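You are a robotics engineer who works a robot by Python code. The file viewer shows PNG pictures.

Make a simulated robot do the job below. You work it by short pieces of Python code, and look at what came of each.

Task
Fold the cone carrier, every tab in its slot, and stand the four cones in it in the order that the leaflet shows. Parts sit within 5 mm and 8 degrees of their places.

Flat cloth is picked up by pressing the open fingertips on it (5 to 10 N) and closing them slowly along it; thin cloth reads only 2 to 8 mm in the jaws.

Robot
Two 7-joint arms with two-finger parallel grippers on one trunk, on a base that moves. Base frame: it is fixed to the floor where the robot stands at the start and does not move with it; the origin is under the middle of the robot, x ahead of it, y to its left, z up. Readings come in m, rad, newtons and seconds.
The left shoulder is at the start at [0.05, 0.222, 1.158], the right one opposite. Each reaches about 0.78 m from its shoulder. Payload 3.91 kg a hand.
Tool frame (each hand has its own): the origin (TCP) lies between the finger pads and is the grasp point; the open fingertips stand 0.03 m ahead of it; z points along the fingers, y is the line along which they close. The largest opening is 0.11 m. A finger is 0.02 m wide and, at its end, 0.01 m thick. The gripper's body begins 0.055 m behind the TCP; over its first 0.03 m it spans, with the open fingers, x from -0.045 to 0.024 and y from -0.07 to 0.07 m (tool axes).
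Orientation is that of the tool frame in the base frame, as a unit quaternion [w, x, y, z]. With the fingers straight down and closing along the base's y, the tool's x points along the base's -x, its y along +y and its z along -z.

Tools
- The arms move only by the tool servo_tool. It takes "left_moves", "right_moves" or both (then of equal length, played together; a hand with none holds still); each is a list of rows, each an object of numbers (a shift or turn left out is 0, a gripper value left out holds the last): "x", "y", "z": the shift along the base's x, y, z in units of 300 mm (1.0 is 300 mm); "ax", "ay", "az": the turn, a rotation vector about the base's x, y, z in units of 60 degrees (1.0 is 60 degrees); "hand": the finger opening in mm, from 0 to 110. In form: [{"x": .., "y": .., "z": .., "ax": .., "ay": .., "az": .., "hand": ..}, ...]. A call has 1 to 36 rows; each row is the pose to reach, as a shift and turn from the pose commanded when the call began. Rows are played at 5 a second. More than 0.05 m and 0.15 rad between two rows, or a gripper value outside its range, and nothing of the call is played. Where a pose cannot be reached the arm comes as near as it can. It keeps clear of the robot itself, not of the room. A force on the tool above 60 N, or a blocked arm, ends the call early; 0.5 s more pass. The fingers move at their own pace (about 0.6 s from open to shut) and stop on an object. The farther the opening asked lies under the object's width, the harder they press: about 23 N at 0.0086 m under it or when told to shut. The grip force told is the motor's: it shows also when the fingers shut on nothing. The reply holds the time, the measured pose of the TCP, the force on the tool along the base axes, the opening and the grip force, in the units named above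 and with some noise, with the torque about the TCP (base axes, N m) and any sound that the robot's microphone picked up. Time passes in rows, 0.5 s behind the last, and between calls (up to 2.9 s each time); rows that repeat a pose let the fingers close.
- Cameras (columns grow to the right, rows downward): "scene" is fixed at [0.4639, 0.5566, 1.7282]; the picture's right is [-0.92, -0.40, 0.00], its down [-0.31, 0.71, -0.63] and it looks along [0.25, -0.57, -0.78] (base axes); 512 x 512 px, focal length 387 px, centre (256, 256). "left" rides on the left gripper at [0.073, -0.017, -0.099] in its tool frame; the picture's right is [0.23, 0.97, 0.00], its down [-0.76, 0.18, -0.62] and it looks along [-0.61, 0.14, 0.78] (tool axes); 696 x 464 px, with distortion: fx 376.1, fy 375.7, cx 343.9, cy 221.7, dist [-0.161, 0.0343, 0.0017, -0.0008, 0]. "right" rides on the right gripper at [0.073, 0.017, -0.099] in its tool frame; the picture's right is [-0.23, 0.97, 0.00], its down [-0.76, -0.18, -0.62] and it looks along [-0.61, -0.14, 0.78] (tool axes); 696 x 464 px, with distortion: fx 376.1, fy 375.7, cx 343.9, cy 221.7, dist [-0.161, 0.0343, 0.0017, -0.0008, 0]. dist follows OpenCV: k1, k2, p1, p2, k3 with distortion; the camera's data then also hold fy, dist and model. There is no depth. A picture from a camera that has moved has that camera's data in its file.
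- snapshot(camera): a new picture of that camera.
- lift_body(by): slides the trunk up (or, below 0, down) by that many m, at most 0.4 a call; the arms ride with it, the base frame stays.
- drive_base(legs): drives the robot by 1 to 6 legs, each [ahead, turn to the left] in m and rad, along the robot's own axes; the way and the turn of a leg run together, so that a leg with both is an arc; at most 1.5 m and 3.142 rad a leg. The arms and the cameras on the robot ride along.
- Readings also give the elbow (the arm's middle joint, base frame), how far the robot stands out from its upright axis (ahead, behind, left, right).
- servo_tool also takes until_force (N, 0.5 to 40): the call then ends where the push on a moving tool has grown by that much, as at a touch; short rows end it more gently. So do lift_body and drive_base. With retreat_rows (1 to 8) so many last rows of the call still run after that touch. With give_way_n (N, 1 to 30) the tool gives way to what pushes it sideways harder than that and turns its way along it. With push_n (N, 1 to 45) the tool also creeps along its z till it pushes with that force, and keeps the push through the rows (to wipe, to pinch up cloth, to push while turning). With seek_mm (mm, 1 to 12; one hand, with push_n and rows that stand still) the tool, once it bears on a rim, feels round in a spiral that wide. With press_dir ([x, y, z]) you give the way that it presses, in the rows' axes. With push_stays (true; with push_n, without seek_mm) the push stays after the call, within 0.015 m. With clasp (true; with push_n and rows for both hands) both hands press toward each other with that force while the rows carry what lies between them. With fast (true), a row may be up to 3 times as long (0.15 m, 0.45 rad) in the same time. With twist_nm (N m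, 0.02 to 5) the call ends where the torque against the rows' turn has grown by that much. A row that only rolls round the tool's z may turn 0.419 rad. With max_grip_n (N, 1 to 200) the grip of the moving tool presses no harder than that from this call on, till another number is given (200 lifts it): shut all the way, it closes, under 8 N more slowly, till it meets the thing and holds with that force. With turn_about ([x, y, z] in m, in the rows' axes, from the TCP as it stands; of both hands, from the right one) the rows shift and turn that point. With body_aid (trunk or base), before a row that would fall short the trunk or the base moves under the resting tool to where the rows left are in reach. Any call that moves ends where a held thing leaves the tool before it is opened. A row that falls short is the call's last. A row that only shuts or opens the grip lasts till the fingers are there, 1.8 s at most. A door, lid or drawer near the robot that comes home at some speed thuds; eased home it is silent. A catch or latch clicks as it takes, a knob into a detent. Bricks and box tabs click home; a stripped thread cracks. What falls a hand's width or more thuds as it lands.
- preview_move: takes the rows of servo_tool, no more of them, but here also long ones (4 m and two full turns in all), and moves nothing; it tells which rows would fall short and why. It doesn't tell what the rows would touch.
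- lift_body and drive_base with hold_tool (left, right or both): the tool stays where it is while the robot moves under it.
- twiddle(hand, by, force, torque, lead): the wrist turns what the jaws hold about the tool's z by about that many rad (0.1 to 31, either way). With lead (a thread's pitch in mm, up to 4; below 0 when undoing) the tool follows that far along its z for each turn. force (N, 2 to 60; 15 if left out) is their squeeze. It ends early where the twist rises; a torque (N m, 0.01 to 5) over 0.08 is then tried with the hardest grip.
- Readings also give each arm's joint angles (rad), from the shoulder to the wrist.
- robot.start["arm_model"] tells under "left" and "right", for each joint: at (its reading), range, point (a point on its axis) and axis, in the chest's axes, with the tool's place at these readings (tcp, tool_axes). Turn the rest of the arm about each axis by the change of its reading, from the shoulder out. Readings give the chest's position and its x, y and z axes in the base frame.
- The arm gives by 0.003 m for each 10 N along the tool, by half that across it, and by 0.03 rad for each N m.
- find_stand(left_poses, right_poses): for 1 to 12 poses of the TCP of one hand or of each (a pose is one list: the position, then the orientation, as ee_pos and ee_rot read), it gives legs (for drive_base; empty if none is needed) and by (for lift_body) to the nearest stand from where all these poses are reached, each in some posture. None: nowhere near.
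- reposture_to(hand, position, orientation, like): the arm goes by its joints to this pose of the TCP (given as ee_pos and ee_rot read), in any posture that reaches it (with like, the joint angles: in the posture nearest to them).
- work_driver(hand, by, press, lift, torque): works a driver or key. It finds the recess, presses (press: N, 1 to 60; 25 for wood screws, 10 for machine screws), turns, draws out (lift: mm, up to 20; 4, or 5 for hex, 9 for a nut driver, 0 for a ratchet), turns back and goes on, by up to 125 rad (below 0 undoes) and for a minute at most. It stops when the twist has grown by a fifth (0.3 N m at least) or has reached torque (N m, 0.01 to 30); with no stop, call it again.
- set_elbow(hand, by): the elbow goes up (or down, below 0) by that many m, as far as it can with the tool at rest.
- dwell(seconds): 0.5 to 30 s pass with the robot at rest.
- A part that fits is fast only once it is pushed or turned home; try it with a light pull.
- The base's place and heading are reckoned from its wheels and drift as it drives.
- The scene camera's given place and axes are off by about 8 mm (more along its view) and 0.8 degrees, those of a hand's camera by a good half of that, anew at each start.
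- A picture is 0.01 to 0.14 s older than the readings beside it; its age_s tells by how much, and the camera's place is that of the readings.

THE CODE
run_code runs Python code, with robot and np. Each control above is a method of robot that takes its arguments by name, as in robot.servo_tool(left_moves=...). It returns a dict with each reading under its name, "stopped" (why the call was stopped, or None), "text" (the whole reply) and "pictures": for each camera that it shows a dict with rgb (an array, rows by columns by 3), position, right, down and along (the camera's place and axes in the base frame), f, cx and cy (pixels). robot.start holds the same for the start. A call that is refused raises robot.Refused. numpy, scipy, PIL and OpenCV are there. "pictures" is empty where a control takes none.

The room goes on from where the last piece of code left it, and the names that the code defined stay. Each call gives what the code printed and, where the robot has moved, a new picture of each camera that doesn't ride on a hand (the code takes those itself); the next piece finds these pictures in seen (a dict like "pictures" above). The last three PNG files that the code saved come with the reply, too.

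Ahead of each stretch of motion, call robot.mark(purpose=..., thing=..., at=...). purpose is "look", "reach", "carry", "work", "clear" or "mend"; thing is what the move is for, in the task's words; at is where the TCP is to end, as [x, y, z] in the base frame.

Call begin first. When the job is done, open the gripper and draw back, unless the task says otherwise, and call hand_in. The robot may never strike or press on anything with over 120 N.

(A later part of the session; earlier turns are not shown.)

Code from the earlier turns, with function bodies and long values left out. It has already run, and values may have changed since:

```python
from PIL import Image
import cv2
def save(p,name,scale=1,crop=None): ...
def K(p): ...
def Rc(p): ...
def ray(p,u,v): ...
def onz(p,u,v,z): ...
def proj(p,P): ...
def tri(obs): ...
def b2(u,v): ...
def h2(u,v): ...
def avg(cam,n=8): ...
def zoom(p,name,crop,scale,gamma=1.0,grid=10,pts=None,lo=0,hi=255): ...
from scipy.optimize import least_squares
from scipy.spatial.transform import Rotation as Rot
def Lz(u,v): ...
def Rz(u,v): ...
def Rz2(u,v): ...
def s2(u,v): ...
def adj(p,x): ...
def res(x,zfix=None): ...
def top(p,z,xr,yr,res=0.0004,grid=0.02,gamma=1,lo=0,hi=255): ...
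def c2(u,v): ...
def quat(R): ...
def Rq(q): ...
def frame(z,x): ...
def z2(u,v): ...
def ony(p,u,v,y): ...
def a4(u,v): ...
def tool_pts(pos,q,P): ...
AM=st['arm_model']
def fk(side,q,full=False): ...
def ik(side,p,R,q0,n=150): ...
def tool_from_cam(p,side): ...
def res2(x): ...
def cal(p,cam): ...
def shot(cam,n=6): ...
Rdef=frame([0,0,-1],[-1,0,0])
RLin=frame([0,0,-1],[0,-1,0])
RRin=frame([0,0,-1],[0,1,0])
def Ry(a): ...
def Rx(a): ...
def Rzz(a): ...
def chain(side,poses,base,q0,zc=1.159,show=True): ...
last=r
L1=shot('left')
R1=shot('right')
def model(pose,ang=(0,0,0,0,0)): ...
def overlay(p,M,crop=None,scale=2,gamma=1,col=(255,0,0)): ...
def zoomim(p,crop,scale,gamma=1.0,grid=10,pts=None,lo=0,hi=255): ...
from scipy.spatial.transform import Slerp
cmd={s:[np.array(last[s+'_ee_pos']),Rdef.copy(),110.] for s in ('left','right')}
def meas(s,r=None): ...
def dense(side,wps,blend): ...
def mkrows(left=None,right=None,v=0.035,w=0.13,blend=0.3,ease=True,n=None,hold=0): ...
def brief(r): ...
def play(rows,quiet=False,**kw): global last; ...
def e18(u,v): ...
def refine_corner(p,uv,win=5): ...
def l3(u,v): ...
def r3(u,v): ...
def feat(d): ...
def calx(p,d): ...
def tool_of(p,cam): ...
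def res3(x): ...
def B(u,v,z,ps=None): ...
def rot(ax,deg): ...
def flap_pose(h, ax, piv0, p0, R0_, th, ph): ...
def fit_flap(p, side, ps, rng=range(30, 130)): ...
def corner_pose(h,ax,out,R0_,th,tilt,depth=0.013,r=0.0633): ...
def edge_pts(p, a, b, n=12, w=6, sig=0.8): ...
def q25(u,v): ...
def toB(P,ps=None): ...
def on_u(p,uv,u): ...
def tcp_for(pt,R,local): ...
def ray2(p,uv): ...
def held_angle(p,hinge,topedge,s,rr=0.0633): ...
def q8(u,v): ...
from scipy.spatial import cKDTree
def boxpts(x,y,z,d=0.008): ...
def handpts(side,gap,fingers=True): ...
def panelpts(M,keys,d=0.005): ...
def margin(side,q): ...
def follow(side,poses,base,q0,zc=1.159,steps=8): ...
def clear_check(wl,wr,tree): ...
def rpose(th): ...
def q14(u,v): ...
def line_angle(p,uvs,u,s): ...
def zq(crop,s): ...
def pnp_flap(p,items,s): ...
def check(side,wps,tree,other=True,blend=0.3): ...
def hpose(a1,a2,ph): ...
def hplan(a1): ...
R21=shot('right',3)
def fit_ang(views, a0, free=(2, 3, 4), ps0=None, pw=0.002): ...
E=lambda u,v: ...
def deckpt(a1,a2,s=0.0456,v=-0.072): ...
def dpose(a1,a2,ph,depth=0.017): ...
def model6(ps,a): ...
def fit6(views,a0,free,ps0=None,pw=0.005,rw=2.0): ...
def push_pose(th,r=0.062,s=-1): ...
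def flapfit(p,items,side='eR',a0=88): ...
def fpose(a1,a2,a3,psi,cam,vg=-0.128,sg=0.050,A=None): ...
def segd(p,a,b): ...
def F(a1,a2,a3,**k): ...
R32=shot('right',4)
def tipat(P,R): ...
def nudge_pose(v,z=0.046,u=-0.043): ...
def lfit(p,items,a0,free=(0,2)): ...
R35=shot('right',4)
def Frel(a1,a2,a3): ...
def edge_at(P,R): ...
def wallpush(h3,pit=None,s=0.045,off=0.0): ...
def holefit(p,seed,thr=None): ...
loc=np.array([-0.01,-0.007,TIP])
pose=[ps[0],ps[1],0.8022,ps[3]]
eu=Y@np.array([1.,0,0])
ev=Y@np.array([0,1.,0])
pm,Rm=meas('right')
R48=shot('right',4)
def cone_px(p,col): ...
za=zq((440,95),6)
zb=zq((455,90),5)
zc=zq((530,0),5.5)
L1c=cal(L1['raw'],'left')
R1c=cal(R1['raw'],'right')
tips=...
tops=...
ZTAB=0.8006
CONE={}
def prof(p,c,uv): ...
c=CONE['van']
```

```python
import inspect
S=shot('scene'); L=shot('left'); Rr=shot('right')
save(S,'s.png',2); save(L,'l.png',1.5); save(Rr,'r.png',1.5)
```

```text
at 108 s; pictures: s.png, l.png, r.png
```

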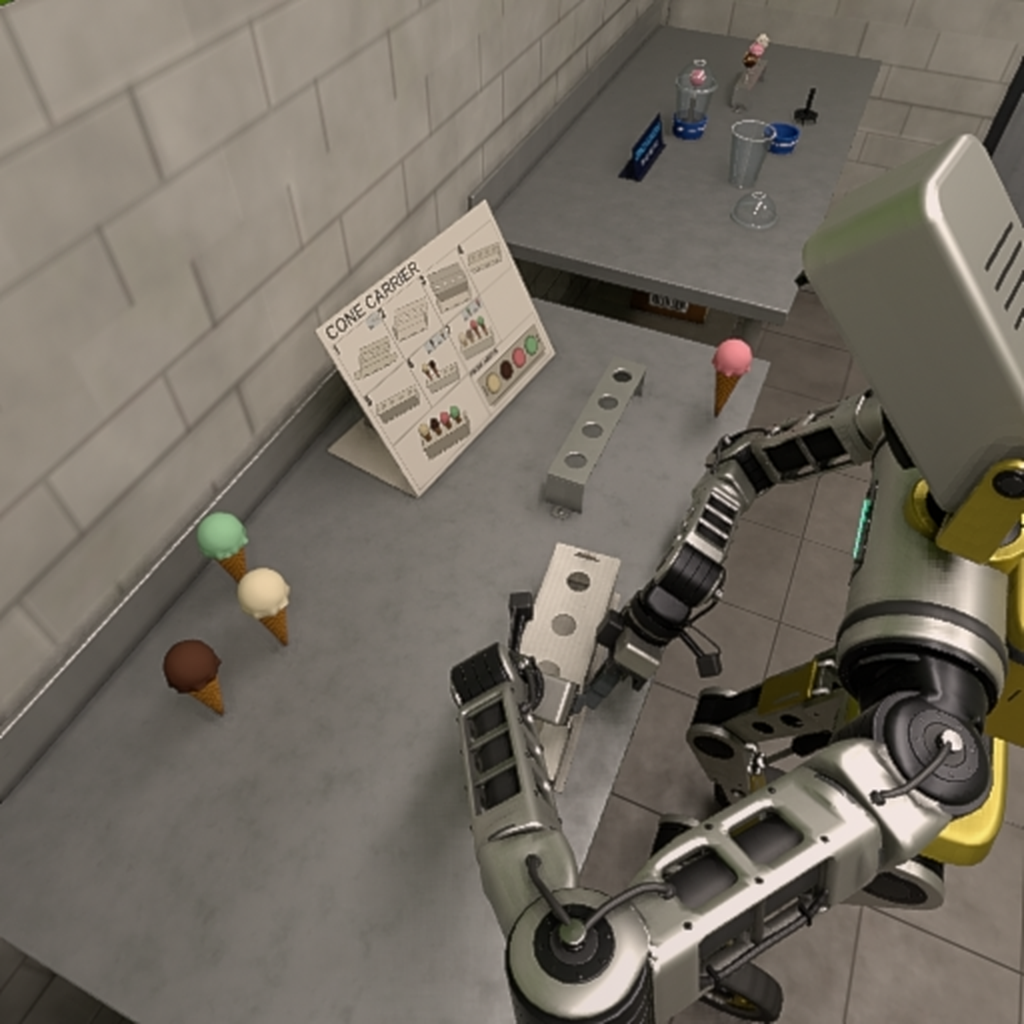

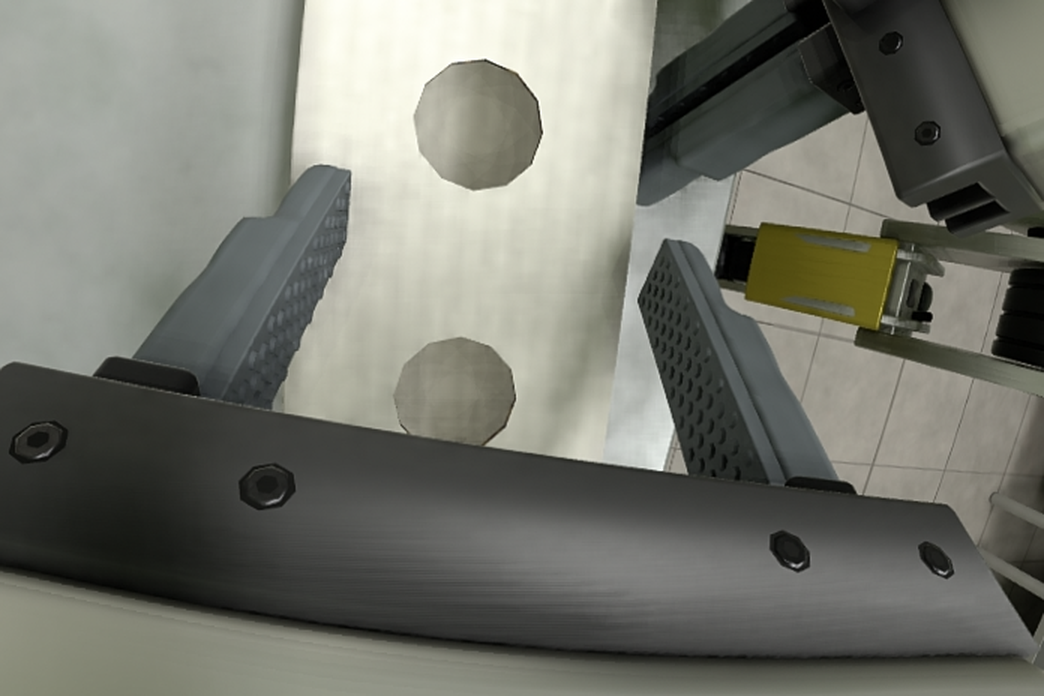

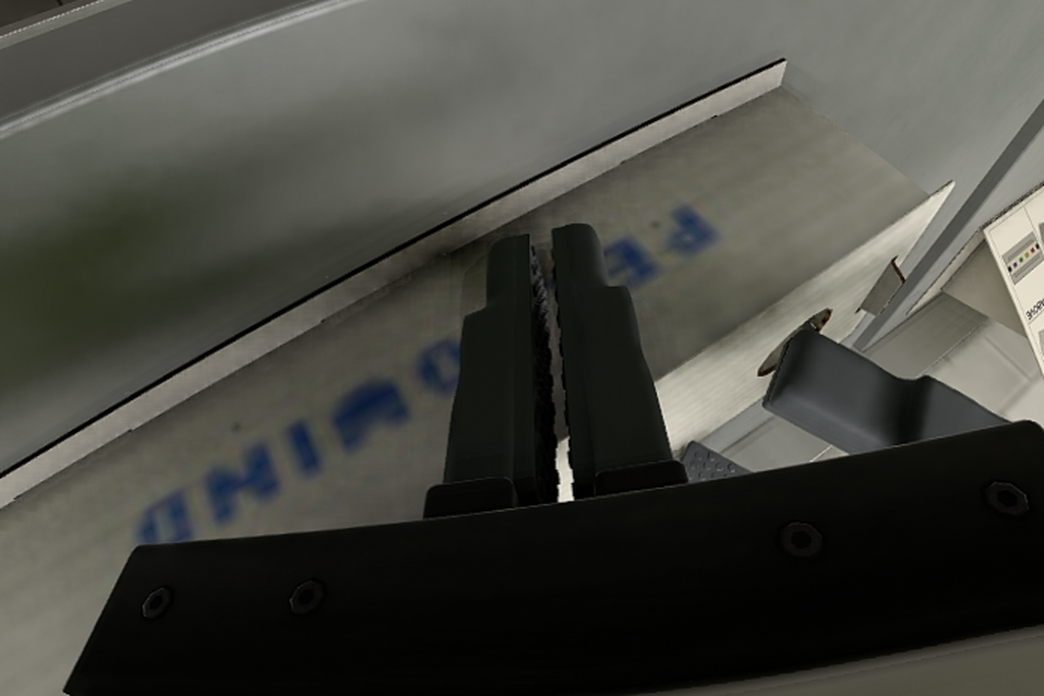

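```python
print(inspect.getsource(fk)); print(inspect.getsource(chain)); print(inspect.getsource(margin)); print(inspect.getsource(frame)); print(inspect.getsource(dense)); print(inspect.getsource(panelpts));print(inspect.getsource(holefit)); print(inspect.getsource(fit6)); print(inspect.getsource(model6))
for s in ('left','right'):
    for k,v in AM[s].items():
        print(s,k,np.round(np.array(v),3).tolist())
print(Rdef,RLin,RRin)
```

```text
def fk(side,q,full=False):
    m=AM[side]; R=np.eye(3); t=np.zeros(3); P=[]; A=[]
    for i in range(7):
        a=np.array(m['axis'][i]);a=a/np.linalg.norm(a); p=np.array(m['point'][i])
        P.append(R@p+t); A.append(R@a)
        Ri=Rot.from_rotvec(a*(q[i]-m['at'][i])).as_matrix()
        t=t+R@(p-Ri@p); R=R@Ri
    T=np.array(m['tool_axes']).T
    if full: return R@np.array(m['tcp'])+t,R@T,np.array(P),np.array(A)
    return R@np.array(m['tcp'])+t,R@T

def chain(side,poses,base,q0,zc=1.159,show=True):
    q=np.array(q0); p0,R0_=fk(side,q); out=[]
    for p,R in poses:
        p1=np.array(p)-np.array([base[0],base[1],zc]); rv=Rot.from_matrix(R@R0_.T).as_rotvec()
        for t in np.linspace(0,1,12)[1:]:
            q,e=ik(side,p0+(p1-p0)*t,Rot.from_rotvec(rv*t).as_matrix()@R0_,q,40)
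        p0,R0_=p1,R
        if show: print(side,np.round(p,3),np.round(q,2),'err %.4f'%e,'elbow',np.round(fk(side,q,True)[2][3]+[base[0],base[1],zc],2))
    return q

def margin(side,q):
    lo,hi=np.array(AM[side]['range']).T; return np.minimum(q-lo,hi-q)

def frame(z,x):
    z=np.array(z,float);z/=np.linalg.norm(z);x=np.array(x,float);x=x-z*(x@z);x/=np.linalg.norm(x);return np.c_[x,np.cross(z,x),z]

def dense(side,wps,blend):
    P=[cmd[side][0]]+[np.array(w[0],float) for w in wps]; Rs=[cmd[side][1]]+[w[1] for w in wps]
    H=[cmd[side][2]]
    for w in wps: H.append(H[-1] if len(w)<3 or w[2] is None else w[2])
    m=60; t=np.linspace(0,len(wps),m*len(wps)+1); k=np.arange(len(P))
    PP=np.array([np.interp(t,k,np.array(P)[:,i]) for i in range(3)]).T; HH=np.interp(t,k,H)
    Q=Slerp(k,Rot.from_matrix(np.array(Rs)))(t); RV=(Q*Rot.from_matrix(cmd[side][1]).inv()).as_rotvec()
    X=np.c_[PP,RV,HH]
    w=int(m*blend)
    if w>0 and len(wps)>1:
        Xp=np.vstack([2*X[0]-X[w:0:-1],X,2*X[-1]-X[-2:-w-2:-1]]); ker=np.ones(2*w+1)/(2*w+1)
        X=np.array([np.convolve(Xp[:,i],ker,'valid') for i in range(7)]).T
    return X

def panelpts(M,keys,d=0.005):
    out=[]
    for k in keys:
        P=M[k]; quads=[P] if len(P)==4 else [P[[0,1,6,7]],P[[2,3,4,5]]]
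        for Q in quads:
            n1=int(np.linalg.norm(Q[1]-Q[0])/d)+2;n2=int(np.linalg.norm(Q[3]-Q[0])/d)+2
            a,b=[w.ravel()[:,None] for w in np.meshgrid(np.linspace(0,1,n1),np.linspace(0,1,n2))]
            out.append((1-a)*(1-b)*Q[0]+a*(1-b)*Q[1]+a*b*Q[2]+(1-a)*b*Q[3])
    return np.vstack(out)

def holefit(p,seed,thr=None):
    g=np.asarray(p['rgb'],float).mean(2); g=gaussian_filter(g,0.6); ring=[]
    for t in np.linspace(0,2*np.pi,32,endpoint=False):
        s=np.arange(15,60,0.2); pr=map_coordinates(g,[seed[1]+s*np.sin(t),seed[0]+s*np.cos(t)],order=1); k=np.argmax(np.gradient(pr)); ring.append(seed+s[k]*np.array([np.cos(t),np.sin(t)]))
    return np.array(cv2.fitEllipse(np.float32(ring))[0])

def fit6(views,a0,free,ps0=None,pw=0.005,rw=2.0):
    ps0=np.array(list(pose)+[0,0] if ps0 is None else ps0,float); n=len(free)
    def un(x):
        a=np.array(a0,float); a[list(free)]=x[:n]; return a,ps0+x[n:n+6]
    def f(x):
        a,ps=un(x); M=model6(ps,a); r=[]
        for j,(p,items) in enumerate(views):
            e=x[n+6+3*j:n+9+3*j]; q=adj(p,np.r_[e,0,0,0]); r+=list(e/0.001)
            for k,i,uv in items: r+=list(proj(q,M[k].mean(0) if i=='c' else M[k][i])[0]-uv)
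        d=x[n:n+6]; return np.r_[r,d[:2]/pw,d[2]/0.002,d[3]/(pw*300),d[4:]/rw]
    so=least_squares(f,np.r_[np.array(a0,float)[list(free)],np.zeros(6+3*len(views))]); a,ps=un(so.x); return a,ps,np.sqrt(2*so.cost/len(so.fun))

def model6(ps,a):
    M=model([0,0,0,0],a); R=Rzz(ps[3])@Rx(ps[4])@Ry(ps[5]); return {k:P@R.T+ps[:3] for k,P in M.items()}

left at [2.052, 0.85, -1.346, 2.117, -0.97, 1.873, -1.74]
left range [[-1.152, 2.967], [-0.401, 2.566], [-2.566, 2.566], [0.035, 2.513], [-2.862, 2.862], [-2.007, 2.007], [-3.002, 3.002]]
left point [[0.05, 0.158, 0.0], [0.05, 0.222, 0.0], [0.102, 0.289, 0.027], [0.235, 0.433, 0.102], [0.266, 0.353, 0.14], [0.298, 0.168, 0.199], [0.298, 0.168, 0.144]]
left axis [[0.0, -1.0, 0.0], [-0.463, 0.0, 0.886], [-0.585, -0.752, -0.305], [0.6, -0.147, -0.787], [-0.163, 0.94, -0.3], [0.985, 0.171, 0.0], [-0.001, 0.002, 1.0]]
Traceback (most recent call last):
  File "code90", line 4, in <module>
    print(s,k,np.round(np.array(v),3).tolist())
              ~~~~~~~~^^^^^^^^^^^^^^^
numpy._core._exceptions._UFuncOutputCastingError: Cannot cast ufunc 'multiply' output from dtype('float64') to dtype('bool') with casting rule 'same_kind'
at 108 s; pictures: none, as the robot has not moved
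```

```python
for s in ('left','right'):
    print({k:v for k,v in AM[s].items() if k not in('point','axis')})
q=np.array(last['left_joint angles']); p,R,P,A=fk('left',q,True); print('wrist-tcp',np.linalg.norm(p-P[5]), R.T@(P[5]-p))
print(np.round(Rdef,2),np.round(RLin,2),np.round(RRin,2),sep='\n')
def Rg(yaw,pitch):
    # fingers along yaw (deg, + left), pitched down; camera below
    z=np.array([np.cos(np.radians(yaw))*np.cos(np.radians(pitch)),np.sin(np.radians(yaw))*np.cos(np.radians(pitch)),-np.sin(np.radians(pitch))])
    return frame(z,[0,0,-1]) if abs(pitch)<89 else None
print(np.round(Rg(0,20),2))
```

```text
{'at': [2.05198, 0.85032, -1.346, 2.11743, -0.96988, 1.87344, -1.74009], 'range': [[-1.15192, 2.96706], [-0.40143, 2.56563], [-2.56563, 2.56563], [0.03491, 2.51327], [-2.86234, 2.86234], [-2.00713, 2.00713], [-3.00197, 3.00197]], 'slides': [False, False, False, False, False, False, False], 'tcp': [0.2976, 0.1681, 0.0087], 'tool_axes': [[-1.0, -0.0022, -0.0007], [-0.0022, 1.0, -0.0017], [0.0007, -0.0017, -1.0]]}
{'at': [1.86471, 0.70965, -1.11719, 2.04256, -1.03323, 2.00992, -1.63293], 'range': [[-1.15192, 2.96706], [-0.40143, 2.56563], [-2.56563, 2.56563], [0.03491, 2.51327], [-2.86234, 2.86234], [-2.00713, 2.00713], [-3.00197, 3.00197]], 'slides': [False, False, False, False, False, False, False], 'tcp': [0.3078, -0.1478, 0.0188], 'tool_axes': [[-1.0, 0.0001, 0.0], [0.0001, 1.0, -0.0002], [0.0, -0.0002, -1.0]]}
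wrist-tcp 0.19000043537965688 [-0.    0.   -0.19]
[[-1.  0.  0.]
 [ 0.  1.  0.]
 [ 0.  0. -1.]]
[[ 0. -1.  0.]
 [-1. -0.  0.]
 [ 0. -0. -1.]]
[[ 0.  1.  0.]
 [ 1. -0.  0.]
 [ 0.  0. -1.]]
[[-0.34  0.    0.94]
 [ 0.    1.    0.  ]
 [-0.94  0.   -0.34]]
at 108 s; pictures: none, as the robot has not moved
```

```python
def Rg(yaw,pitch,up=True):
    z=np.array([np.cos(np.radians(yaw))*np.cos(np.radians(pitch)),np.sin(np.radians(yaw))*np.cos(np.radians(pitch)),-np.sin(np.radians(pitch))])
    return frame(z,[0,0,1 if up else -1])
HO={k:B(-0.045,v,0)[:2] for k,v in zip(('van','cho','pink','mint'),(0.108,0.036,-0.036,-0.108))}
print(HO)
CN={'van':np.array([0.9565,0.187]),'cho':np.array([0.9738,0.3054]),'mint':np.array([1.058,0.1355]),'pink':np.array([0.532,-0.493])}
def gp(xy,R,z,back=0.012):
    h=R[:,2].copy();h[2]=0;h/=np.linalg.norm(h); return np.r_[xy,z]-back*h
ql=np.array(last['left_joint angles']); qr=np.array(last['right_joint angles'])
for up in (True,False):
    print('UP',up)
    R1=Rg(-15,18,up);R2=Rg(-15,18,up);R3=Rg(0,18,up);R4=Rg(5,18,up)
    ps=[([0.62,0.2,0.97],cmd['left'][1]),(gp(CN['van'],R1,0.92,0.12),R1),(gp(CN['van'],R1,0.89),R1),(gp(HO['van'],R2,0.98),R2),(gp(HO['van'],R2,0.89),R2),(gp(HO['van'],R2,0.9,0.07),R2),([0.62,0.32,0.93],R3),(gp(CN['cho'],R3,0.89),R3),(gp(HO['cho'],R4,1.0),R4),(gp(HO['cho'],R4,0.89),R4),(gp(HO['cho'],R4,0.90,0.07),R4)]
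    chain('left',ps,(0.228,0),ql,1.155)
    R1=Rg(-20,18,up);R2=Rg(30,18,up)
    ps=[([0.52,0.09,0.88],cmd['right'][1]),([0.47,-0.2,0.97],Rg(20,40,up)),(gp(CN['pink'],R1,0.91,0.09),R1),(gp(CN['pink'],R1,0.89),R1),(gp(HO['pink'],R2,0.99),R2),(gp(HO['pink'],R2,0.89),R2),(gp(HO['pink'],R2,0.9,0.07),R2)]
    chain('right',ps,(0.228,0),qr,1.155)
```

```text
{'van': array([0.5984, 0.1882]), 'cho': array([0.6045, 0.1164]), 'pink': array([0.6105, 0.0447]), 'mint': array([ 0.6165, -0.0271])}
UP True
left [0.62 0.2  0.97] [ 1.89  1.09 -2.03  1.92 -1.01  1.1  -0.93] err 0.0001 elbow [0.43 0.48 1.2 ]
left [0.841 0.218 0.92 ] [ 0.5   0.65 -0.59  1.64 -2.83  0.53  0.51] err 0.0000 elbow [0.41 0.39 0.95]
left [0.945 0.19  0.89 ] [ 0.84  0.39 -0.81  0.99 -2.68  0.27  0.36] err 0.0000 elbow [0.5  0.32 0.98]
left [0.587 0.191 0.98 ] [-0.44  0.28  0.06  2.48 -2.64  0.68 -0.16] err 0.0430 elbow [0.17 0.3  0.89]
left [0.587 0.191 0.89 ] [-0.6   0.12  0.02  2.41 -2.71  0.58 -0.32] err 0.0002 elbow [0.13 0.26 0.9 ]
left [0.531 0.206 0.9  ] [-0.86  0.24  0.07  2.48 -2.58  0.35 -0.37] err 0.0108 elbow [0.07 0.29 0.95]
left [0.62 0.32 0.93] [-0.43  0.17  0.36  2.39 -2.64  0.77 -0.16] err 0.0000 elbow [0.17 0.28 0.88]
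left [0.962 0.305 0.89 ] [ 0.76  0.17  0.    0.85 -2.73  0.37 -0.3 ] err 0.0000 elbow [0.49 0.27 0.96]
left [0.593 0.115 1.   ] [-0.67 -0.37 -0.22  2.48 -2.83  0.41 -0.69] err 0.0724 elbow [0.12 0.11 0.93]
left [0.593 0.115 0.89 ] [-0.71 -0.37 -0.17  2.28 -2.83  0.26 -0.68] err 0.0402 elbow [0.11 0.11 0.93]
left [0.535 0.11  0.9  ] [-1.   -0.37 -0.31  2.39 -2.83  0.12 -0.76] err 0.0305 elbow [0.06 0.11 0.99]
right [0.52 0.09 0.88] [ 0.67  0.22 -1.31  2.16 -2.7   1.51 -1.68] err 0.0000 elbow [ 0.47 -0.27  0.93]
right [ 0.47 -0.2   0.97] [-1.12  0.84  0.58  2.48 -1.58  0.51 -0.58] err 0.1100 elbow [ 0.11 -0.45  1.06]
right [ 0.447 -0.462  0.91 ] [-0.91 -0.05  0.9   2.37 -1.9   0.48 -0.63] err 0.0000 elbow [ 0.05 -0.22  0.96]
right [ 0.521 -0.489  0.89 ] [-0.59  0.06  0.84  2.21 -2.2   0.6  -0.47] err 0.0001 elbow [ 0.12 -0.26  0.9 ]
right [0.6   0.039 0.99 ] [-0.39 -0.37 -0.42  2.35 -2.83  0.91 -0.72] err 0.0434 elbow [ 0.19 -0.11  0.89]
right [0.6   0.039 0.89 ] [-0.51 -0.37 -0.4   2.13 -2.83  0.62 -0.83] err 0.0147 elbow [ 0.16 -0.11  0.91]
right [0.55 0.01 0.9 ] [-0.74 -0.37 -0.44  2.33 -2.83  0.63 -0.92] err 0.0042 elbow [ 0.11 -0.11  0.94]
UP False
left [0.62 0.2  0.97] [ 1.89  1.09 -2.03  1.92 -1.01  1.1  -0.93] err 0.0001 elbow [0.43 0.48 1.2 ]
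left [0.841 0.218 0.92 ] [ 0.47  0.61 -0.52  1.64 -2.8   0.55 -2.73] err 0.0001 elbow [0.41 0.38 0.94]
left [0.945 0.19  0.89 ] [ 0.82  0.37 -0.74  0.99 -2.64  0.29 -2.89] err 0.0000 elbow [0.49 0.32 0.97]
left [0.587 0.191 0.98 ] [-0.45  0.49 -0.02  2.48 -2.83  0.6  -2.97] err 0.0429 elbow [0.18 0.36 0.91]
left [0.587 0.191 0.89 ] [-0.57  0.51 -0.04  2.4  -2.83  0.5  -2.97] err 0.0217 elbow [0.15 0.37 0.93]
left [0.531 0.206 0.9  ] [-0.87  0.55  0.08  2.48 -2.83  0.29 -2.97] err 0.0229 elbow [0.1  0.38 0.98]
left [0.62 0.32 0.93] [-0.51  0.41  0.28  2.39 -2.82  0.66 -2.94] err 0.0000 elbow [0.16 0.35 0.91]
left [0.962 0.305 0.89 ] [ 0.79  0.33 -0.38  0.85 -2.81  0.31 -2.97] err 0.0000 elbow [0.49 0.31 0.97]
left [0.593 0.115 1.   ] [-0.18  0.24 -0.12  2.48 -2.83  0.97 -2.97] err 0.1082 elbow [0.25 0.29 0.87]
left [0.593 0.115 0.89 ] [-0.49  0.25 -0.09  2.48 -2.83  0.78 -2.97] err 0.1027 elbow [0.16 0.3  0.89]
left [0.535 0.11  0.9  ] [-0.71  0.28 -0.11  2.48 -2.83  0.49 -2.97] err 0.1081 elbow [0.11 0.3  0.93]
right [0.52 0.09 0.88] [ 0.67  0.22 -1.31  2.16 -2.7   1.51 -1.68] err 0.0000 elbow [ 0.47 -0.27  0.93]
right [ 0.47 -0.2   0.97] [-1.12  1.07  0.38  2.48 -2.34  0.22 -2.97] err 0.1129 elbow [ 0.16 -0.49  1.08]
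right [ 0.447 -0.462  0.91 ] [-1.12  0.17  0.74  2.38 -2.58  0.2  -2.97] err 0.0083 elbow [ 0.02 -0.28  1.02]
right [ 0.521 -0.489  0.89 ] [-0.85  0.33  0.69  2.21 -2.6   0.33 -2.97] err 0.0001 elbow [ 0.08 -0.33  0.96]
right [0.6   0.039 0.99 ] [ 0.18  0.21 -0.63  2.37 -2.83  1.13 -2.97] err 0.0589 elbow [ 0.35 -0.27  0.87]
right [0.6   0.039 0.89 ] [ 0.04  0.34 -0.69  2.15 -2.83  0.72 -2.97] err 0.0645 elbow [ 0.3  -0.31  0.87]
right [0.55 0.01 0.9 ] [-0.14  0.45 -0.63  2.35 -2.83  0.72 -2.97] err 0.0675 elbow [ 0.26 -0.34  0.88]
at 108 s; pictures: none, as the robot has not moved
```

```python
def prow(side,p,R):
    d=(np.array(p)-cmd[side][0])/0.3; a=Rot.from_matrix(R@cmd[side][1].T).as_rotvec()/(np.pi/3)
    return dict(x=float(d[0]),y=float(d[1]),z=float(d[2]),ax=float(a[0]),ay=float(a[1]),az=float(a[2]))
def prev(side,ps):
    r=robot.preview_move(**{side+'_moves':[prow(side,p,R) for p,R in ps]}); print(r['text']); return r
for pt in (10,):
    R1=Rg(-15,pt);R2=Rg(-25,pt);R3=Rg(0,pt);R4=Rg(5,pt)
    ps=[([0.61,0.17,0.96],cmd['left'][1]),([0.72,0.22,0.97],Rg(-30,40)),(gp(CN['van'],R1,0.90,0.10),R1),(gp(CN['van'],R1,0.89),R1),(gp(CN['van'],R1,0.95),R1),(gp(HO['van'],R2,0.97),R2),(gp(HO['van'],R2,0.89),R2),(gp(HO['van'],R2,0.895,0.07),R2),([0.62,0.33,0.92],R3),(gp(CN['cho'],R3,0.89,0.1),R3),(gp(CN['cho'],R3,0.89),R3),([0.75,0.12,0.97],R4),(gp(HO['cho'],R4,0.97),R4),(gp(HO['cho'],R4,0.89),R4),(gp(HO['cho'],R4,0.895,0.06),R4)]
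    r=prev('left',ps)
    print({k:v for k,v in r.items() if k not in('text','pictures')})
print(robot.start['stands out'] if 'stands out' in robot.start else robot.start.keys())
```

```text
left hand would fall short: row 6, 12, 13, 14, 15 (row 6: joint 4 at its end (1 is at the shoulder); short by 0.013 m and 0.0 rad; no clear posture reaches the last pose from here; it does with the base -0.1 m ahead and 0.0 to the left and the trunk moved by -0.15; it does with the tool turned by [-0.052, 0.175, -0.192] rad about the base axes; with body_aid the robot looks for a place from which the rows are in reach)
{'stopped': None, 'left hand would fall short': 'row 6, 12, 13, 14, 15 (row 6: joint 4 at its end (1 is at the shoulder); short by 0.013 m and 0.0 rad; no clear posture reaches the last pose from here; it does with the base -0.1 m ahead and 0.0 to the left and the trunk moved by -0.15; it does with the tool turned by [-0.052, 0.175, -0.192] rad about the base axes; with body_aid the robot looks for a place from which the rows are in reach)'}
[0.355, 0.293, 0.497, 0.471]
at 108 s; pictures: scene
```

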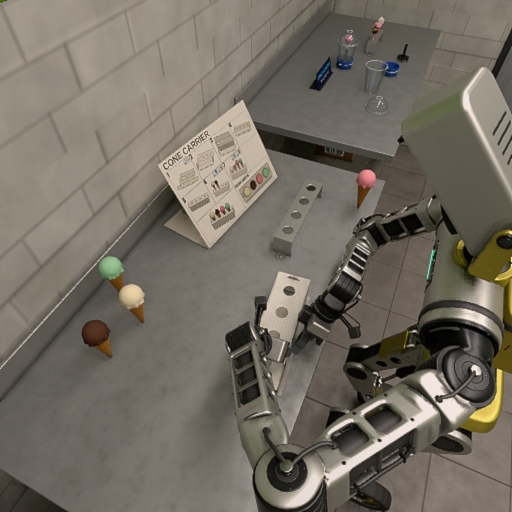

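```python
def swiv(side,q):
    p,R,P,A=fk(side,q,True); S,E_,W=P[1],P[3],P[5]; n=(W-S)/np.linalg.norm(W-S); e=E_-S; e=e-n*(e@n)
    up=np.array([0,0,1.])-n*n[2]; up/=np.linalg.norm(up); out=np.cross(up,n)*(1 if side=='left' else -1)
    return np.degrees(np.arctan2(e@up,e@out))   # 0 = out, 90 = up, -90 = down
def iks(side,p,R,sw,bx,zc=1.155,seeds=None,by=0):
    lo,hi=np.array(AM[side]['range']).T; pl=np.array(p)-[bx,by,zc]; out=[]
    def f(q):
        pp,RR=fk(side,q); return np.r_[pl-pp,0.2*Rot.from_matrix(R@RR.T).as_rotvec(),0.002*((swiv(side,q)-sw+180)%360-180)]
    if seeds is None: seeds=[[1.2,0.8,-1.4,1.5,a,b,c] for a,b,c in((-0.5,-0.7,-2),(-0.5,-0.7,1),(2,0.7,1),(-2,0.7,0),(2,0.7,-1),(1,-0.7,2))]
    for s in seeds:
        so=least_squares(f,np.clip(s,lo+0.02,hi-0.02),bounds=(lo+0.01,hi-0.01),max_nfev=60)
        if so.cost<1e-7 and not any(np.abs(so.x-o).max()<0.05 for o in out): out.append(so.x)
    return out
def show(side,name,p,R,bx,sws=(-30,0,30),zc=1.155):
    for sw in sws:
        for q in iks(side,p,R,sw,bx,zc):
            print(name,'sw',sw,np.round(q,2),'mar %.2f'%margin(side,q).min(),'elb',np.round(fk(side,q,True)[2][3]+[bx,0,zc],2))
print(swiv('left',ql),swiv('right',qr))
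pt=12
show('left','vanpre',gp(CN['van'],Rg(-15,pt),0.91,0.11),Rg(-15,pt),0.228)
show('left','van',gp(CN['van'],Rg(-15,pt),0.89),Rg(-15,pt),0.228)
show('left','vanH',gp(HO['van'],Rg(-40,pt),0.97),Rg(-40,pt),0.228)
show('left','vanP',gp(HO['van'],Rg(-40,pt),0.89),Rg(-40,pt),0.228)
show('left','cho',gp(CN['cho'],Rg(-5,pt),0.89),Rg(-5,pt),0.228)
show('left','choP',gp(HO['cho'],Rg(8,pt),0.89),Rg(8,pt),0.08)
show('left','mint',gp(CN['mint'],Rg(-10,pt),0.89),Rg(-10,pt),0.30)
show('left','mintP',gp(HO['mint'],Rg(8,pt),0.89),Rg(8,pt),0.08)
```

```text
17.573504870370222 -45.27202491193913
vanpre sw -30 [ 0.58  0.7  -0.79  1.56 -0.09 -0.36 -2.15] mar 0.86 elb [0.42 0.4  0.96]
vanpre sw 0 [ 1.04  0.85 -1.5   1.56 -0.54 -0.48 -1.26] mar 0.96 elb [0.46 0.43 1.05]
vanpre sw 0 [ 1.04  0.85 -1.5   1.56  2.61  0.48  1.88] mar 0.26 elb [0.46 0.43 1.05]
vanpre sw 30 [ 1.53  0.75 -2.24  1.56 -0.64 -0.7  -0.7 ] mar 0.33 elb [0.51 0.41 1.13]
vanpre sw 30 [ 1.53  0.75 -2.24  1.56  2.51  0.7   2.44] mar 0.33 elb [0.51 0.41 1.13]
van sw -30 [ 0.88  0.43 -0.97  0.97 -0.25 -0.14 -1.94] mar 0.83 elb [0.5  0.33 0.99]
van sw 0 [ 1.13  0.5  -1.56  0.97 -0.82 -0.28 -0.9 ] mar 0.91 elb [0.52 0.35 1.04]
van sw 0 [ 1.13  0.5  -1.56  0.97  2.32  0.28  2.24] mar 0.54 elb [0.52 0.35 1.04]
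van sw 30 [ 1.39  0.44 -2.14  0.97 -0.79 -0.46 -0.43] mar 0.43 elb [0.55 0.33 1.09]
van sw 30 [ 1.39  0.44 -2.14  0.97  2.35  0.46  2.71] mar 0.29 elb [0.55 0.33 1.09]
vanH sw -30 [-0.54  0.8   0.17  2.43 -1.88  0.45 -0.48] mar 0.08 elb [0.19 0.44 0.97]
vanH sw -30 [-0.54  0.8   0.17  2.43  1.26 -0.45  2.66] mar 0.08 elb [0.19 0.44 0.97]
vanH sw 0 [-0.66  1.28  0.07  2.43 -0.43 -0.11 -1.74] mar 0.08 elb [0.24 0.51 1.08]
vanH sw 0 [-0.66  1.28  0.07  2.43  2.71  0.11  1.4 ] mar 0.08 elb [0.24 0.51 1.08]
vanH sw 30 [-0.74  1.76 -0.05  2.43 -1.28 -0.54 -0.69] mar 0.08 elb [0.33 0.51 1.18]
vanH sw 30 [-0.74  1.76 -0.05  2.43  1.86  0.54  2.45] mar 0.08 elb [0.33 0.51 1.18]
vanP sw -30 [-0.55  0.71  0.01  2.22 -1.55  0.35 -1.03] mar 0.29 elb [0.18 0.42 0.95]
vanP sw -30 [-0.55  0.71  0.01  2.22  1.59 -0.35  2.11] mar 0.29 elb [0.18 0.42 0.95]
vanP sw 0 [-0.41  1.17 -0.35  2.22 -1.8  -0.14 -0.57] mar 0.29 elb [0.25 0.49 1.03]
vanP sw 0 [-0.41  1.17 -0.36  2.22  1.34  0.14  2.57] mar 0.29 elb [0.25 0.49 1.03]
vanP sw 30 [ 1.22  1.36 -2.19  2.22 -1.49 -0.61 -0.66] mar 0.29 elb [0.35 0.51 1.12]
vanP sw 30 [ 1.22  1.36 -2.19  2.22  1.66  0.61  2.48] mar 0.29 elb [0.35 0.51 1.12]
cho sw -30 [ 0.9   0.49 -0.88  0.78 -0.44 -0.06 -1.75] mar 0.75 elb [0.5  0.35 1.  ]
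cho sw -30 [ 0.9   0.49 -0.88  0.78  2.7   0.06  1.39] mar 0.16 elb [0.5  0.35 1.  ]
cho sw 0 [ 1.11  0.57 -1.48  0.78 -1.04 -0.22 -0.66] mar 0.75 elb [0.51 0.36 1.04]
cho sw 0 [ 1.11  0.57 -1.48  0.78  2.1   0.22  2.48] mar 0.52 elb [0.51 0.36 1.04]
cho sw 30 [ 1.33  0.52 -2.08  0.78 -0.91 -0.39 -0.28] mar 0.49 elb [0.53 0.36 1.08]
cho sw 30 [ 1.33  0.52 -2.08  0.78  2.23  0.39  2.86] mar 0.14 elb [0.53 0.36 1.08]
choP sw -30 [ 0.66  0.53 -1.3   1.86 -0.59 -1.37 -1.6 ] mar 0.64 elb [0.3  0.36 0.95]
choP sw -30 [ 0.66  0.53 -1.3   1.86  2.56  1.37  1.54] mar 0.31 elb [0.3  0.36 0.95]
choP sw 0 [ 1.14  0.52 -1.87  1.86 -0.32 -1.56 -1.22] mar 0.45 elb [0.37 0.35 1.04]
choP sw 0 [ 1.14  0.52 -1.87  1.86  2.82  1.56  1.93] mar 0.04 elb [0.37 0.35 1.04]
choP sw 30 [ 1.52  0.31 -2.35  1.86 -0.   -1.62 -0.8 ] mar 0.21 elb [0.42 0.3  1.13]
mint sw -30 [ 0.99  0.22 -1.08  0.71 -0.62 -0.24 -1.52] mar 0.62 elb [0.6  0.27 1.  ]
mint sw -30 [ 0.99  0.22 -1.08  0.71  2.52  0.24  1.62] mar 0.34 elb [0.6  0.27 1.  ]
mint sw 0 [ 1.17  0.26 -1.61  0.71 -0.62 -0.35 -1.01] mar 0.66 elb [0.62 0.28 1.04]
mint sw 0 [ 1.17  0.26 -1.61  0.71  2.52  0.35  2.14] mar 0.34 elb [0.62 0.28 1.04]
mint sw 30 [ 1.34  0.2  -2.15  0.71 -0.5  -0.45 -0.61] mar 0.42 elb [0.64 0.27 1.08]
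mint sw 30 [ 1.34  0.2  -2.15  0.71  2.64  0.45  2.54] mar 0.22 elb [0.64 0.27 1.08]
mintP sw -30 [ 0.85  0.08 -1.5   1.47 -0.51 -1.52 -1.52] mar 0.48 elb [0.36 0.22 0.96]
mintP sw -30 [ 0.85  0.08 -1.5   1.47  2.64  1.52  1.62] mar 0.23 elb [0.36 0.22 0.96]
mintP sw 0 [ 1.19  0.03 -1.92  1.47 -0.12 -1.63 -1.18] mar 0.37 elb [0.4  0.21 1.04]
mintP sw 30 [ 1.49 -0.15 -2.29  1.47  0.29 -1.6  -0.83] mar 0.25 elb [0.42 0.16 1.12]
mintP sw 30 [ 1.49 -0.15 -2.29  1.47 -2.85  1.6   2.32] mar 0.01 elb [0.42 0.16 1.12]
at 108 s; pictures: none, as the robot has not moved
```

```python
print(eu,ev)
M=model(pose,(90,90,90,90,90)); print({k:np.round(v.mean(0),3) for k,v in M.items()})
Rpk=Rg(68,30,False); ppk=np.array([0.535,-0.15,0.935])
r0,R0r=cmd['right'][0].copy(),cmd['right'][1].copy(); l0,R0l=cmd['left'][0].copy(),cmd['left'][1].copy()
eu_=B(1,0,0)-B(0,0,0)
wr=[(r0-0.014*eu_+[0,0,0.004],R0r),(r0+[-0.022,-0.07,0.04],Slerp([0,1],Rot.from_matrix([R0r,Rpk]))(0.3).as_matrix()),(ppk,Rpk)]
wl=[(l0,R0l),(l0+[0,0.01,0.035],R0l),(l0+[0.02,0.03,0.08],R0l)]
chain('right',wr,(0.228,0),qr,1.155); chain('left',wl,(0.228,0),ql,1.155)
prev('right',wr); prev('left',wl)
tree=cKDTree(panelpts(M,['back','deck','front','eL','eR','floor']))
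for s,w in(('right',wr),('left',wl)):
    a,b=check(s,w,tree); print(s,np.round(a*1000),np.round(b*1000))
```

```text
[0.9965 0.0838 0.    ] [-0.0838  0.9965  0.    ]
{'floor': array([0.603, 0.08 , 0.802]), 's0': array([ 0.573, -0.023,  0.802]), 's1': array([0.565, 0.077, 0.802]), 's2': array([0.556, 0.177, 0.802]), 'eL': array([0.597, 0.23 , 0.852]), 'eR': array([ 0.622, -0.069,  0.852]), 'back': array([0.652, 0.084, 0.835]), 'deck': array([0.607, 0.081, 0.868]), 'front': array([0.563, 0.077, 0.836]), 'h0': array([ 0.616, -0.027,  0.868]), 'h1': array([0.61 , 0.045, 0.868]), 'h2': array([0.603, 0.116, 0.868]), 'h3': array([0.597, 0.188, 0.868]), 'ds-1': array([ 0.619, -0.069,  0.868]), 'ds1': array([0.594, 0.23 , 0.868])}
right [0.527 0.097 0.856] [ 0.65  0.22 -1.33  2.08 -2.73  1.43 -1.7 ] err 0.0000 elbow [ 0.46 -0.27  0.92]
right [0.519 0.028 0.892] [ 0.7   0.54 -1.35  2.38 -2.73  1.28 -1.92] err 0.0002 elbow [ 0.45 -0.36  0.96]
right [ 0.535 -0.15   0.935] [ 1.88  1.4  -2.54  2.45 -2.27  0.08 -2.97] err 0.0156 elbow [ 0.34 -0.51  1.16]
left [0.598 0.158 0.902] [ 1.76  0.99 -2.11  2.   -1.16  0.86 -0.82] err 0.0001 elbow [0.45 0.46 1.18]
left [0.598 0.168 0.937] [ 1.84  1.04 -2.08  2.02 -1.11  0.95 -0.83] err 0.0000 elbow [0.44 0.47 1.19]
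left [0.618 0.188 0.982] [ 1.92  1.07 -2.02  1.94 -1.01  1.11 -0.89] err 0.0001 elbow [0.43 0.47 1.2 ]
right hand would fall short: row 3 (row 3: joint 7 at its end (1 is at the shoulder); short by 0.028 m and 0.122 rad; another posture of the arm reaches the last pose; with body_aid the robot looks for a place from which the rows are in reach)
every row is in reach
right [ 0.  2.  4.  6.  9. 11. 13. 14. 16. 17. 19. 21. 22. 26. 31. 36. 40. 50. 72.] [ 28.  29.  30.  31.  31.  32.  35.  41.  49.  55.  63.  73.  90. 112. 139. 168. 198. 228. 254.]
left [ 2.  2.  2.  2.  2.  2.  3.  6. 11. 17. 23. 29. 35. 42. 49. 57. 65. 73. 81.] [28. 28. 28. 28. 28. 28. 27. 26. 25. 24. 24. 22. 21. 21. 21. 23. 28. 34. 42.]
at 108 s; pictures: scene
```

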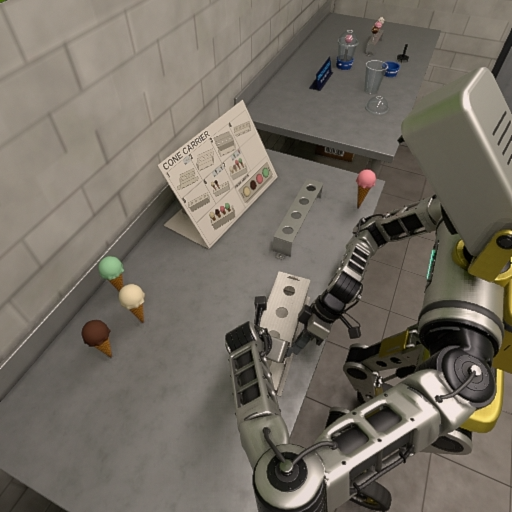

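```python
for yaw,pk in ((20,[0.53,-0.13,0.925]),(30,[0.535,-0.13,0.925])):
    Rpk=Rzz(yaw)@R0r; ppk=np.array(pk)
    wr=[(r0-0.016*eu_+[0,0,0.005],R0r),(r0+[-0.026,-0.07,0.04],Rzz(yaw*0.3)@R0r),(ppk,Rpk)]
    chain('right',wr,(0.228,0),qr,1.155); prev('right',wr)
    a,b=check('right',wr,tree); print(np.round(a*1000))
    print('cam',ppk+Rpk@[0.073,0.017,-0.099],Rpk@[-0.61,-0.14,0.78])
# joint-space path of the left to the vanilla pre-grasp
pt=12; Rv=Rg(-15,pt); pvp=gp(CN['van'],Rv,0.925,0.105)
qv=iks('left',pvp,Rv,12,0.228,seeds=[[1.2,0.8,-1.7,1.5,-0.6,-0.55,-1.0]])[0]; print(np.round(qv,2))
q1=chain('left',wl,(0.228,0),ql,1.155,show=False)
for t in np.linspace(0,1,8):
    p,R=fk('left',q1+(qv-q1)*t); p=p+[0.228,0,1.155]; W=handpts('left',75)@R.T+p; print(np.round(p,3),np.round(R[:,2],2),'clr %.3f'%tree.query(W)[0].min(),'minz %.3f'%W[:,2].min())
```

```text
right [0.525 0.097 0.857] [ 0.65  0.21 -1.33  2.09 -2.73  1.44 -1.69] err 0.0000 elbow [ 0.46 -0.27  0.92]
right [0.515 0.028 0.892] [ 0.68  0.46 -1.24  2.34 -2.53  1.44 -1.8 ] err 0.0001 elbow [ 0.46 -0.34  0.95]
right [ 0.53  -0.13   0.925] [ 0.71  1.17 -0.97  2.44 -1.81  1.07 -2.47] err 0.0000 elbow [ 0.37 -0.49  1.06]
every row is in reach
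[ 0.  2.  5.  7. 10. 12. 15. 18. 20. 23. 26. 28. 30. 31. 33. 35. 37. 41. 56.]
cam [ 0.4454 -0.1957  0.9879] [ 0.6996  0.5242 -0.4857]
right [0.525 0.097 0.857] [ 0.65  0.21 -1.33  2.09 -2.73  1.44 -1.69] err 0.0000 elbow [ 0.46 -0.27  0.92]
right [0.515 0.028 0.892] [ 0.7   0.47 -1.24  2.33 -2.49  1.41 -1.85] err 0.0001 elbow [ 0.46 -0.34  0.95]
right [ 0.535 -0.13   0.925] [ 0.76  1.14 -0.99  2.35 -1.66  1.12 -2.71] err 0.0000 elbow [ 0.38 -0.49  1.06]
every row is in reach
[ 0.  2.  5.  7. 10. 13. 15. 18. 20. 23. 26. 28. 30. 31. 32. 33. 36. 39. 52.]
cam [ 0.4631 -0.2093  0.9879] [ 0.5979  0.6377 -0.4857]
[ 1.3   0.85 -1.82  1.57 -0.55 -0.55 -1.05]
[0.618 0.188 0.982] [-0.1  -0.48 -0.87] clr 0.081 minz 0.947
[0.654 0.158 0.978] [ 0.03 -0.63 -0.77] clr 0.084 minz 0.948
[0.693 0.137 0.977] [ 0.19 -0.73 -0.66] clr 0.083 minz 0.950
[0.734 0.128 0.975] [ 0.36 -0.76 -0.53] clr 0.095 minz 0.950
[0.774 0.132 0.971] [ 0.54 -0.73 -0.42] clr 0.088 minz 0.948
[0.81  0.149 0.961] [ 0.71 -0.63 -0.32] clr 0.090 minz 0.935
[0.838 0.177 0.946] [ 0.85 -0.46 -0.25] clr 0.077 minz 0.916
[0.855 0.214 0.925] [ 0.94 -0.25 -0.21] clr 0.051 minz 0.892
at 108 s; pictures: scene
```

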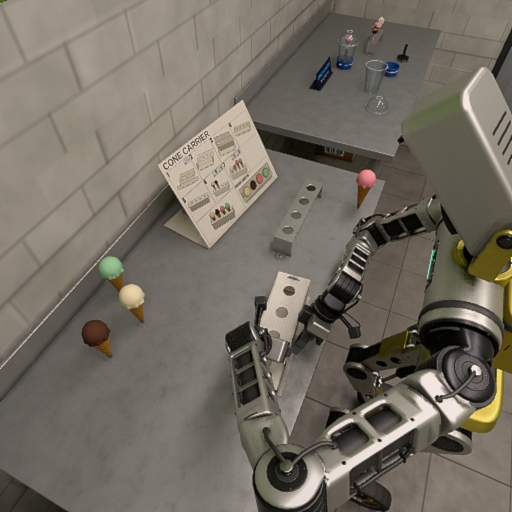

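```python
Rpk=Rzz(20)@R0r; ppk=np.array([0.53,-0.125,0.925])
wr=[(r0-0.016*eu_+[0,0,0.005],R0r),(r0+[-0.026,-0.07,0.04],Rzz(6)@R0r),(ppk,Rpk)]
wl=[(l0,R0l),(l0+[0,0.01,0.035],R0l),(l0+[0.02,0.03,0.08],R0l)]
robot.mark(purpose='clear',thing='cone carrier',at=[float(x) for x in wl[-1][0]])
rows=mkrows(left=wl,right=wr,v=0.03,blend=0.2); print(len(rows['left_moves']))
r=play(rows)
S=shot('scene'); L=shot('left'); Rr=shot('right')
M=model(pose,(90,90,90,90,90))
save(S,'s.png',4,crop=(200,230,380,420)); save(L,'l.png',1.5); save(Rr,'r.png',1.5)
```

```text
11
stopped: None
t: 110.9
left_ee_pos: [0.6154, 0.1879, 0.9805]
left_ee_rot: [0.217, 0.687, -0.68, 0.133]
left_contact_force: [-0.4, -0.3, -0.2]
left_moment: [0.03, -0.02, 0.01]
left_finger_gap: 0.0745
left_gripper_force: 0.1
left_joint angles: [1.895, 1.07, -1.997, 1.944, -1.009, 1.122, -0.878]
right_ee_pos: [0.5305, -0.1249, 0.925]
right_ee_rot: [0.134, -0.214, 0.93, 0.269]
right_contact_force: [0.0, -0.5, 0.8]
right_moment: [0.01, 0.0, -0.01]
right_finger_gap: 0.0039
right_gripper_force: 0.0
right_joint angles: [0.721, 1.161, -0.99, 2.443, -1.829, 1.061, -2.445]
left joints allow a turn about the tool's z of: [2.094, -4.014]
right joints allow a turn about the tool's z of: [5.585, -0.524]
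chest position: [0.2281, -0.0002, 1.155]
left meas-cmd mm [-2.2 -0.3 -1.2] deg [ 0.1  0.7 -0.1]
right meas-cmd mm [0.5 0.1 0. ] deg [ 0.4 -0.2 -0.1]
at 111 s; pictures: scene, s.png, l.png, r.png
```

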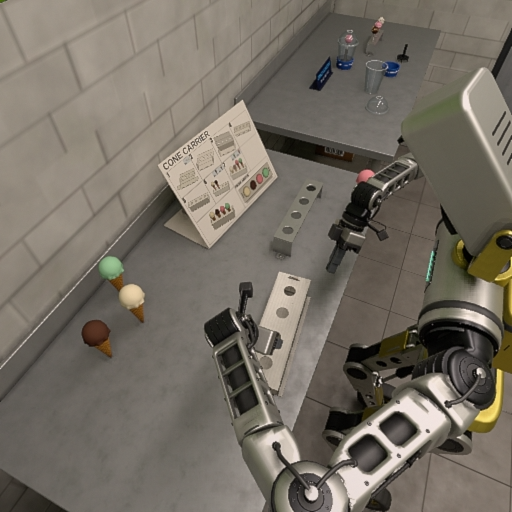

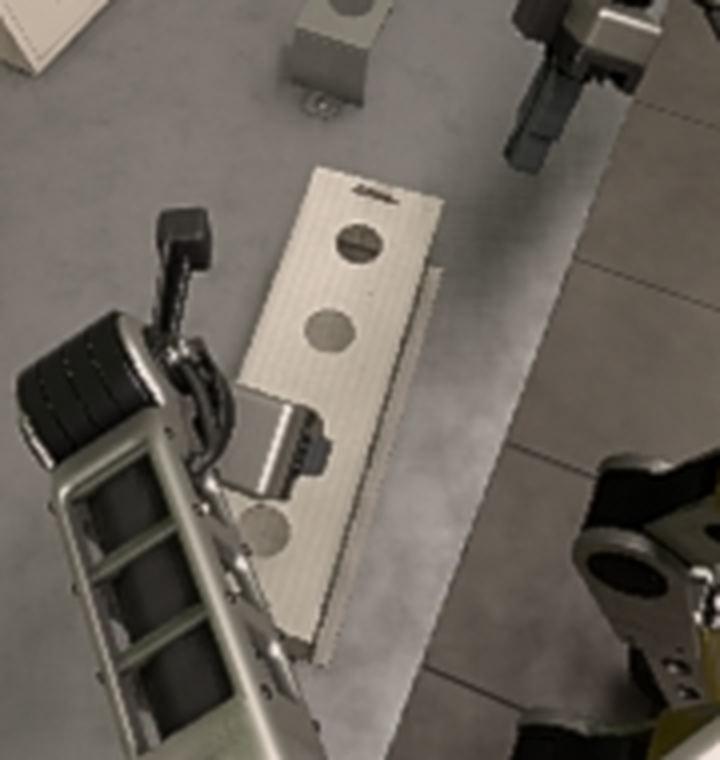

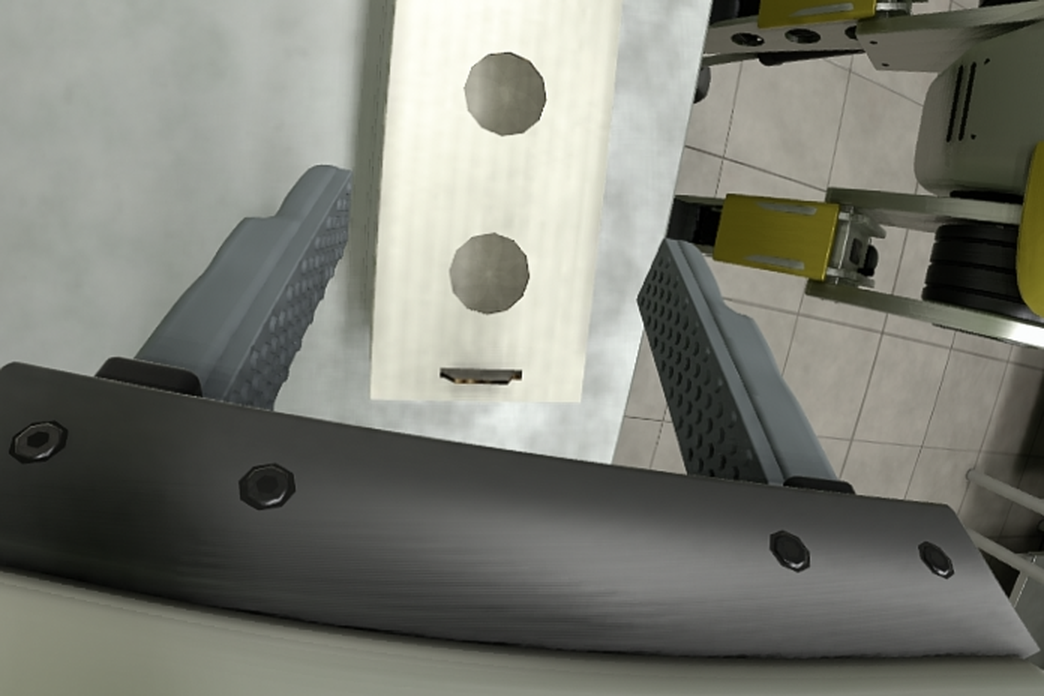

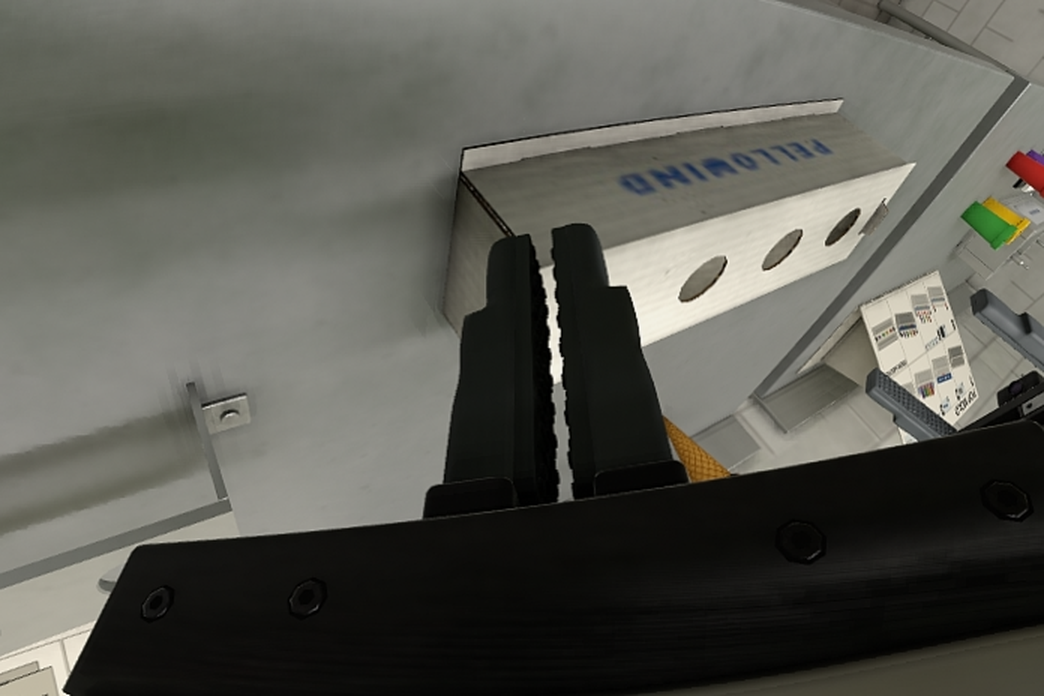

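```python
L30,R30=L,Rr
for p,n in ((L30,'l'),(R30,'r')):
    o=overlay(p,M,crop=((200,0,460,290) if n=='l' else (280,40,640,260)),scale=3.5)
    Image.fromarray(np.asarray(o).astype(np.uint8)).save(n+'.png')
for k in ('h3','h2'):
    s=proj(L30,M[k].mean(0))[0]; c=holefit(L30,s); print(k,s,c,onz(L30,c,0.868), M[k].mean(0))
```

```text
Traceback (most recent call last):
  File "code98", line 6, in <module>
    s=proj(L30,M[k].mean(0))[0]; c=holefit(L30,s); print(k,s,c,onz(L30,c,0.868), M[k].mean(0))
                                                               ~~~^^^^^^^^^^^^^
TypeError: onz() missing 1 required positional argument: 'z'
at 111 s; pictures: l.png, r.png
```

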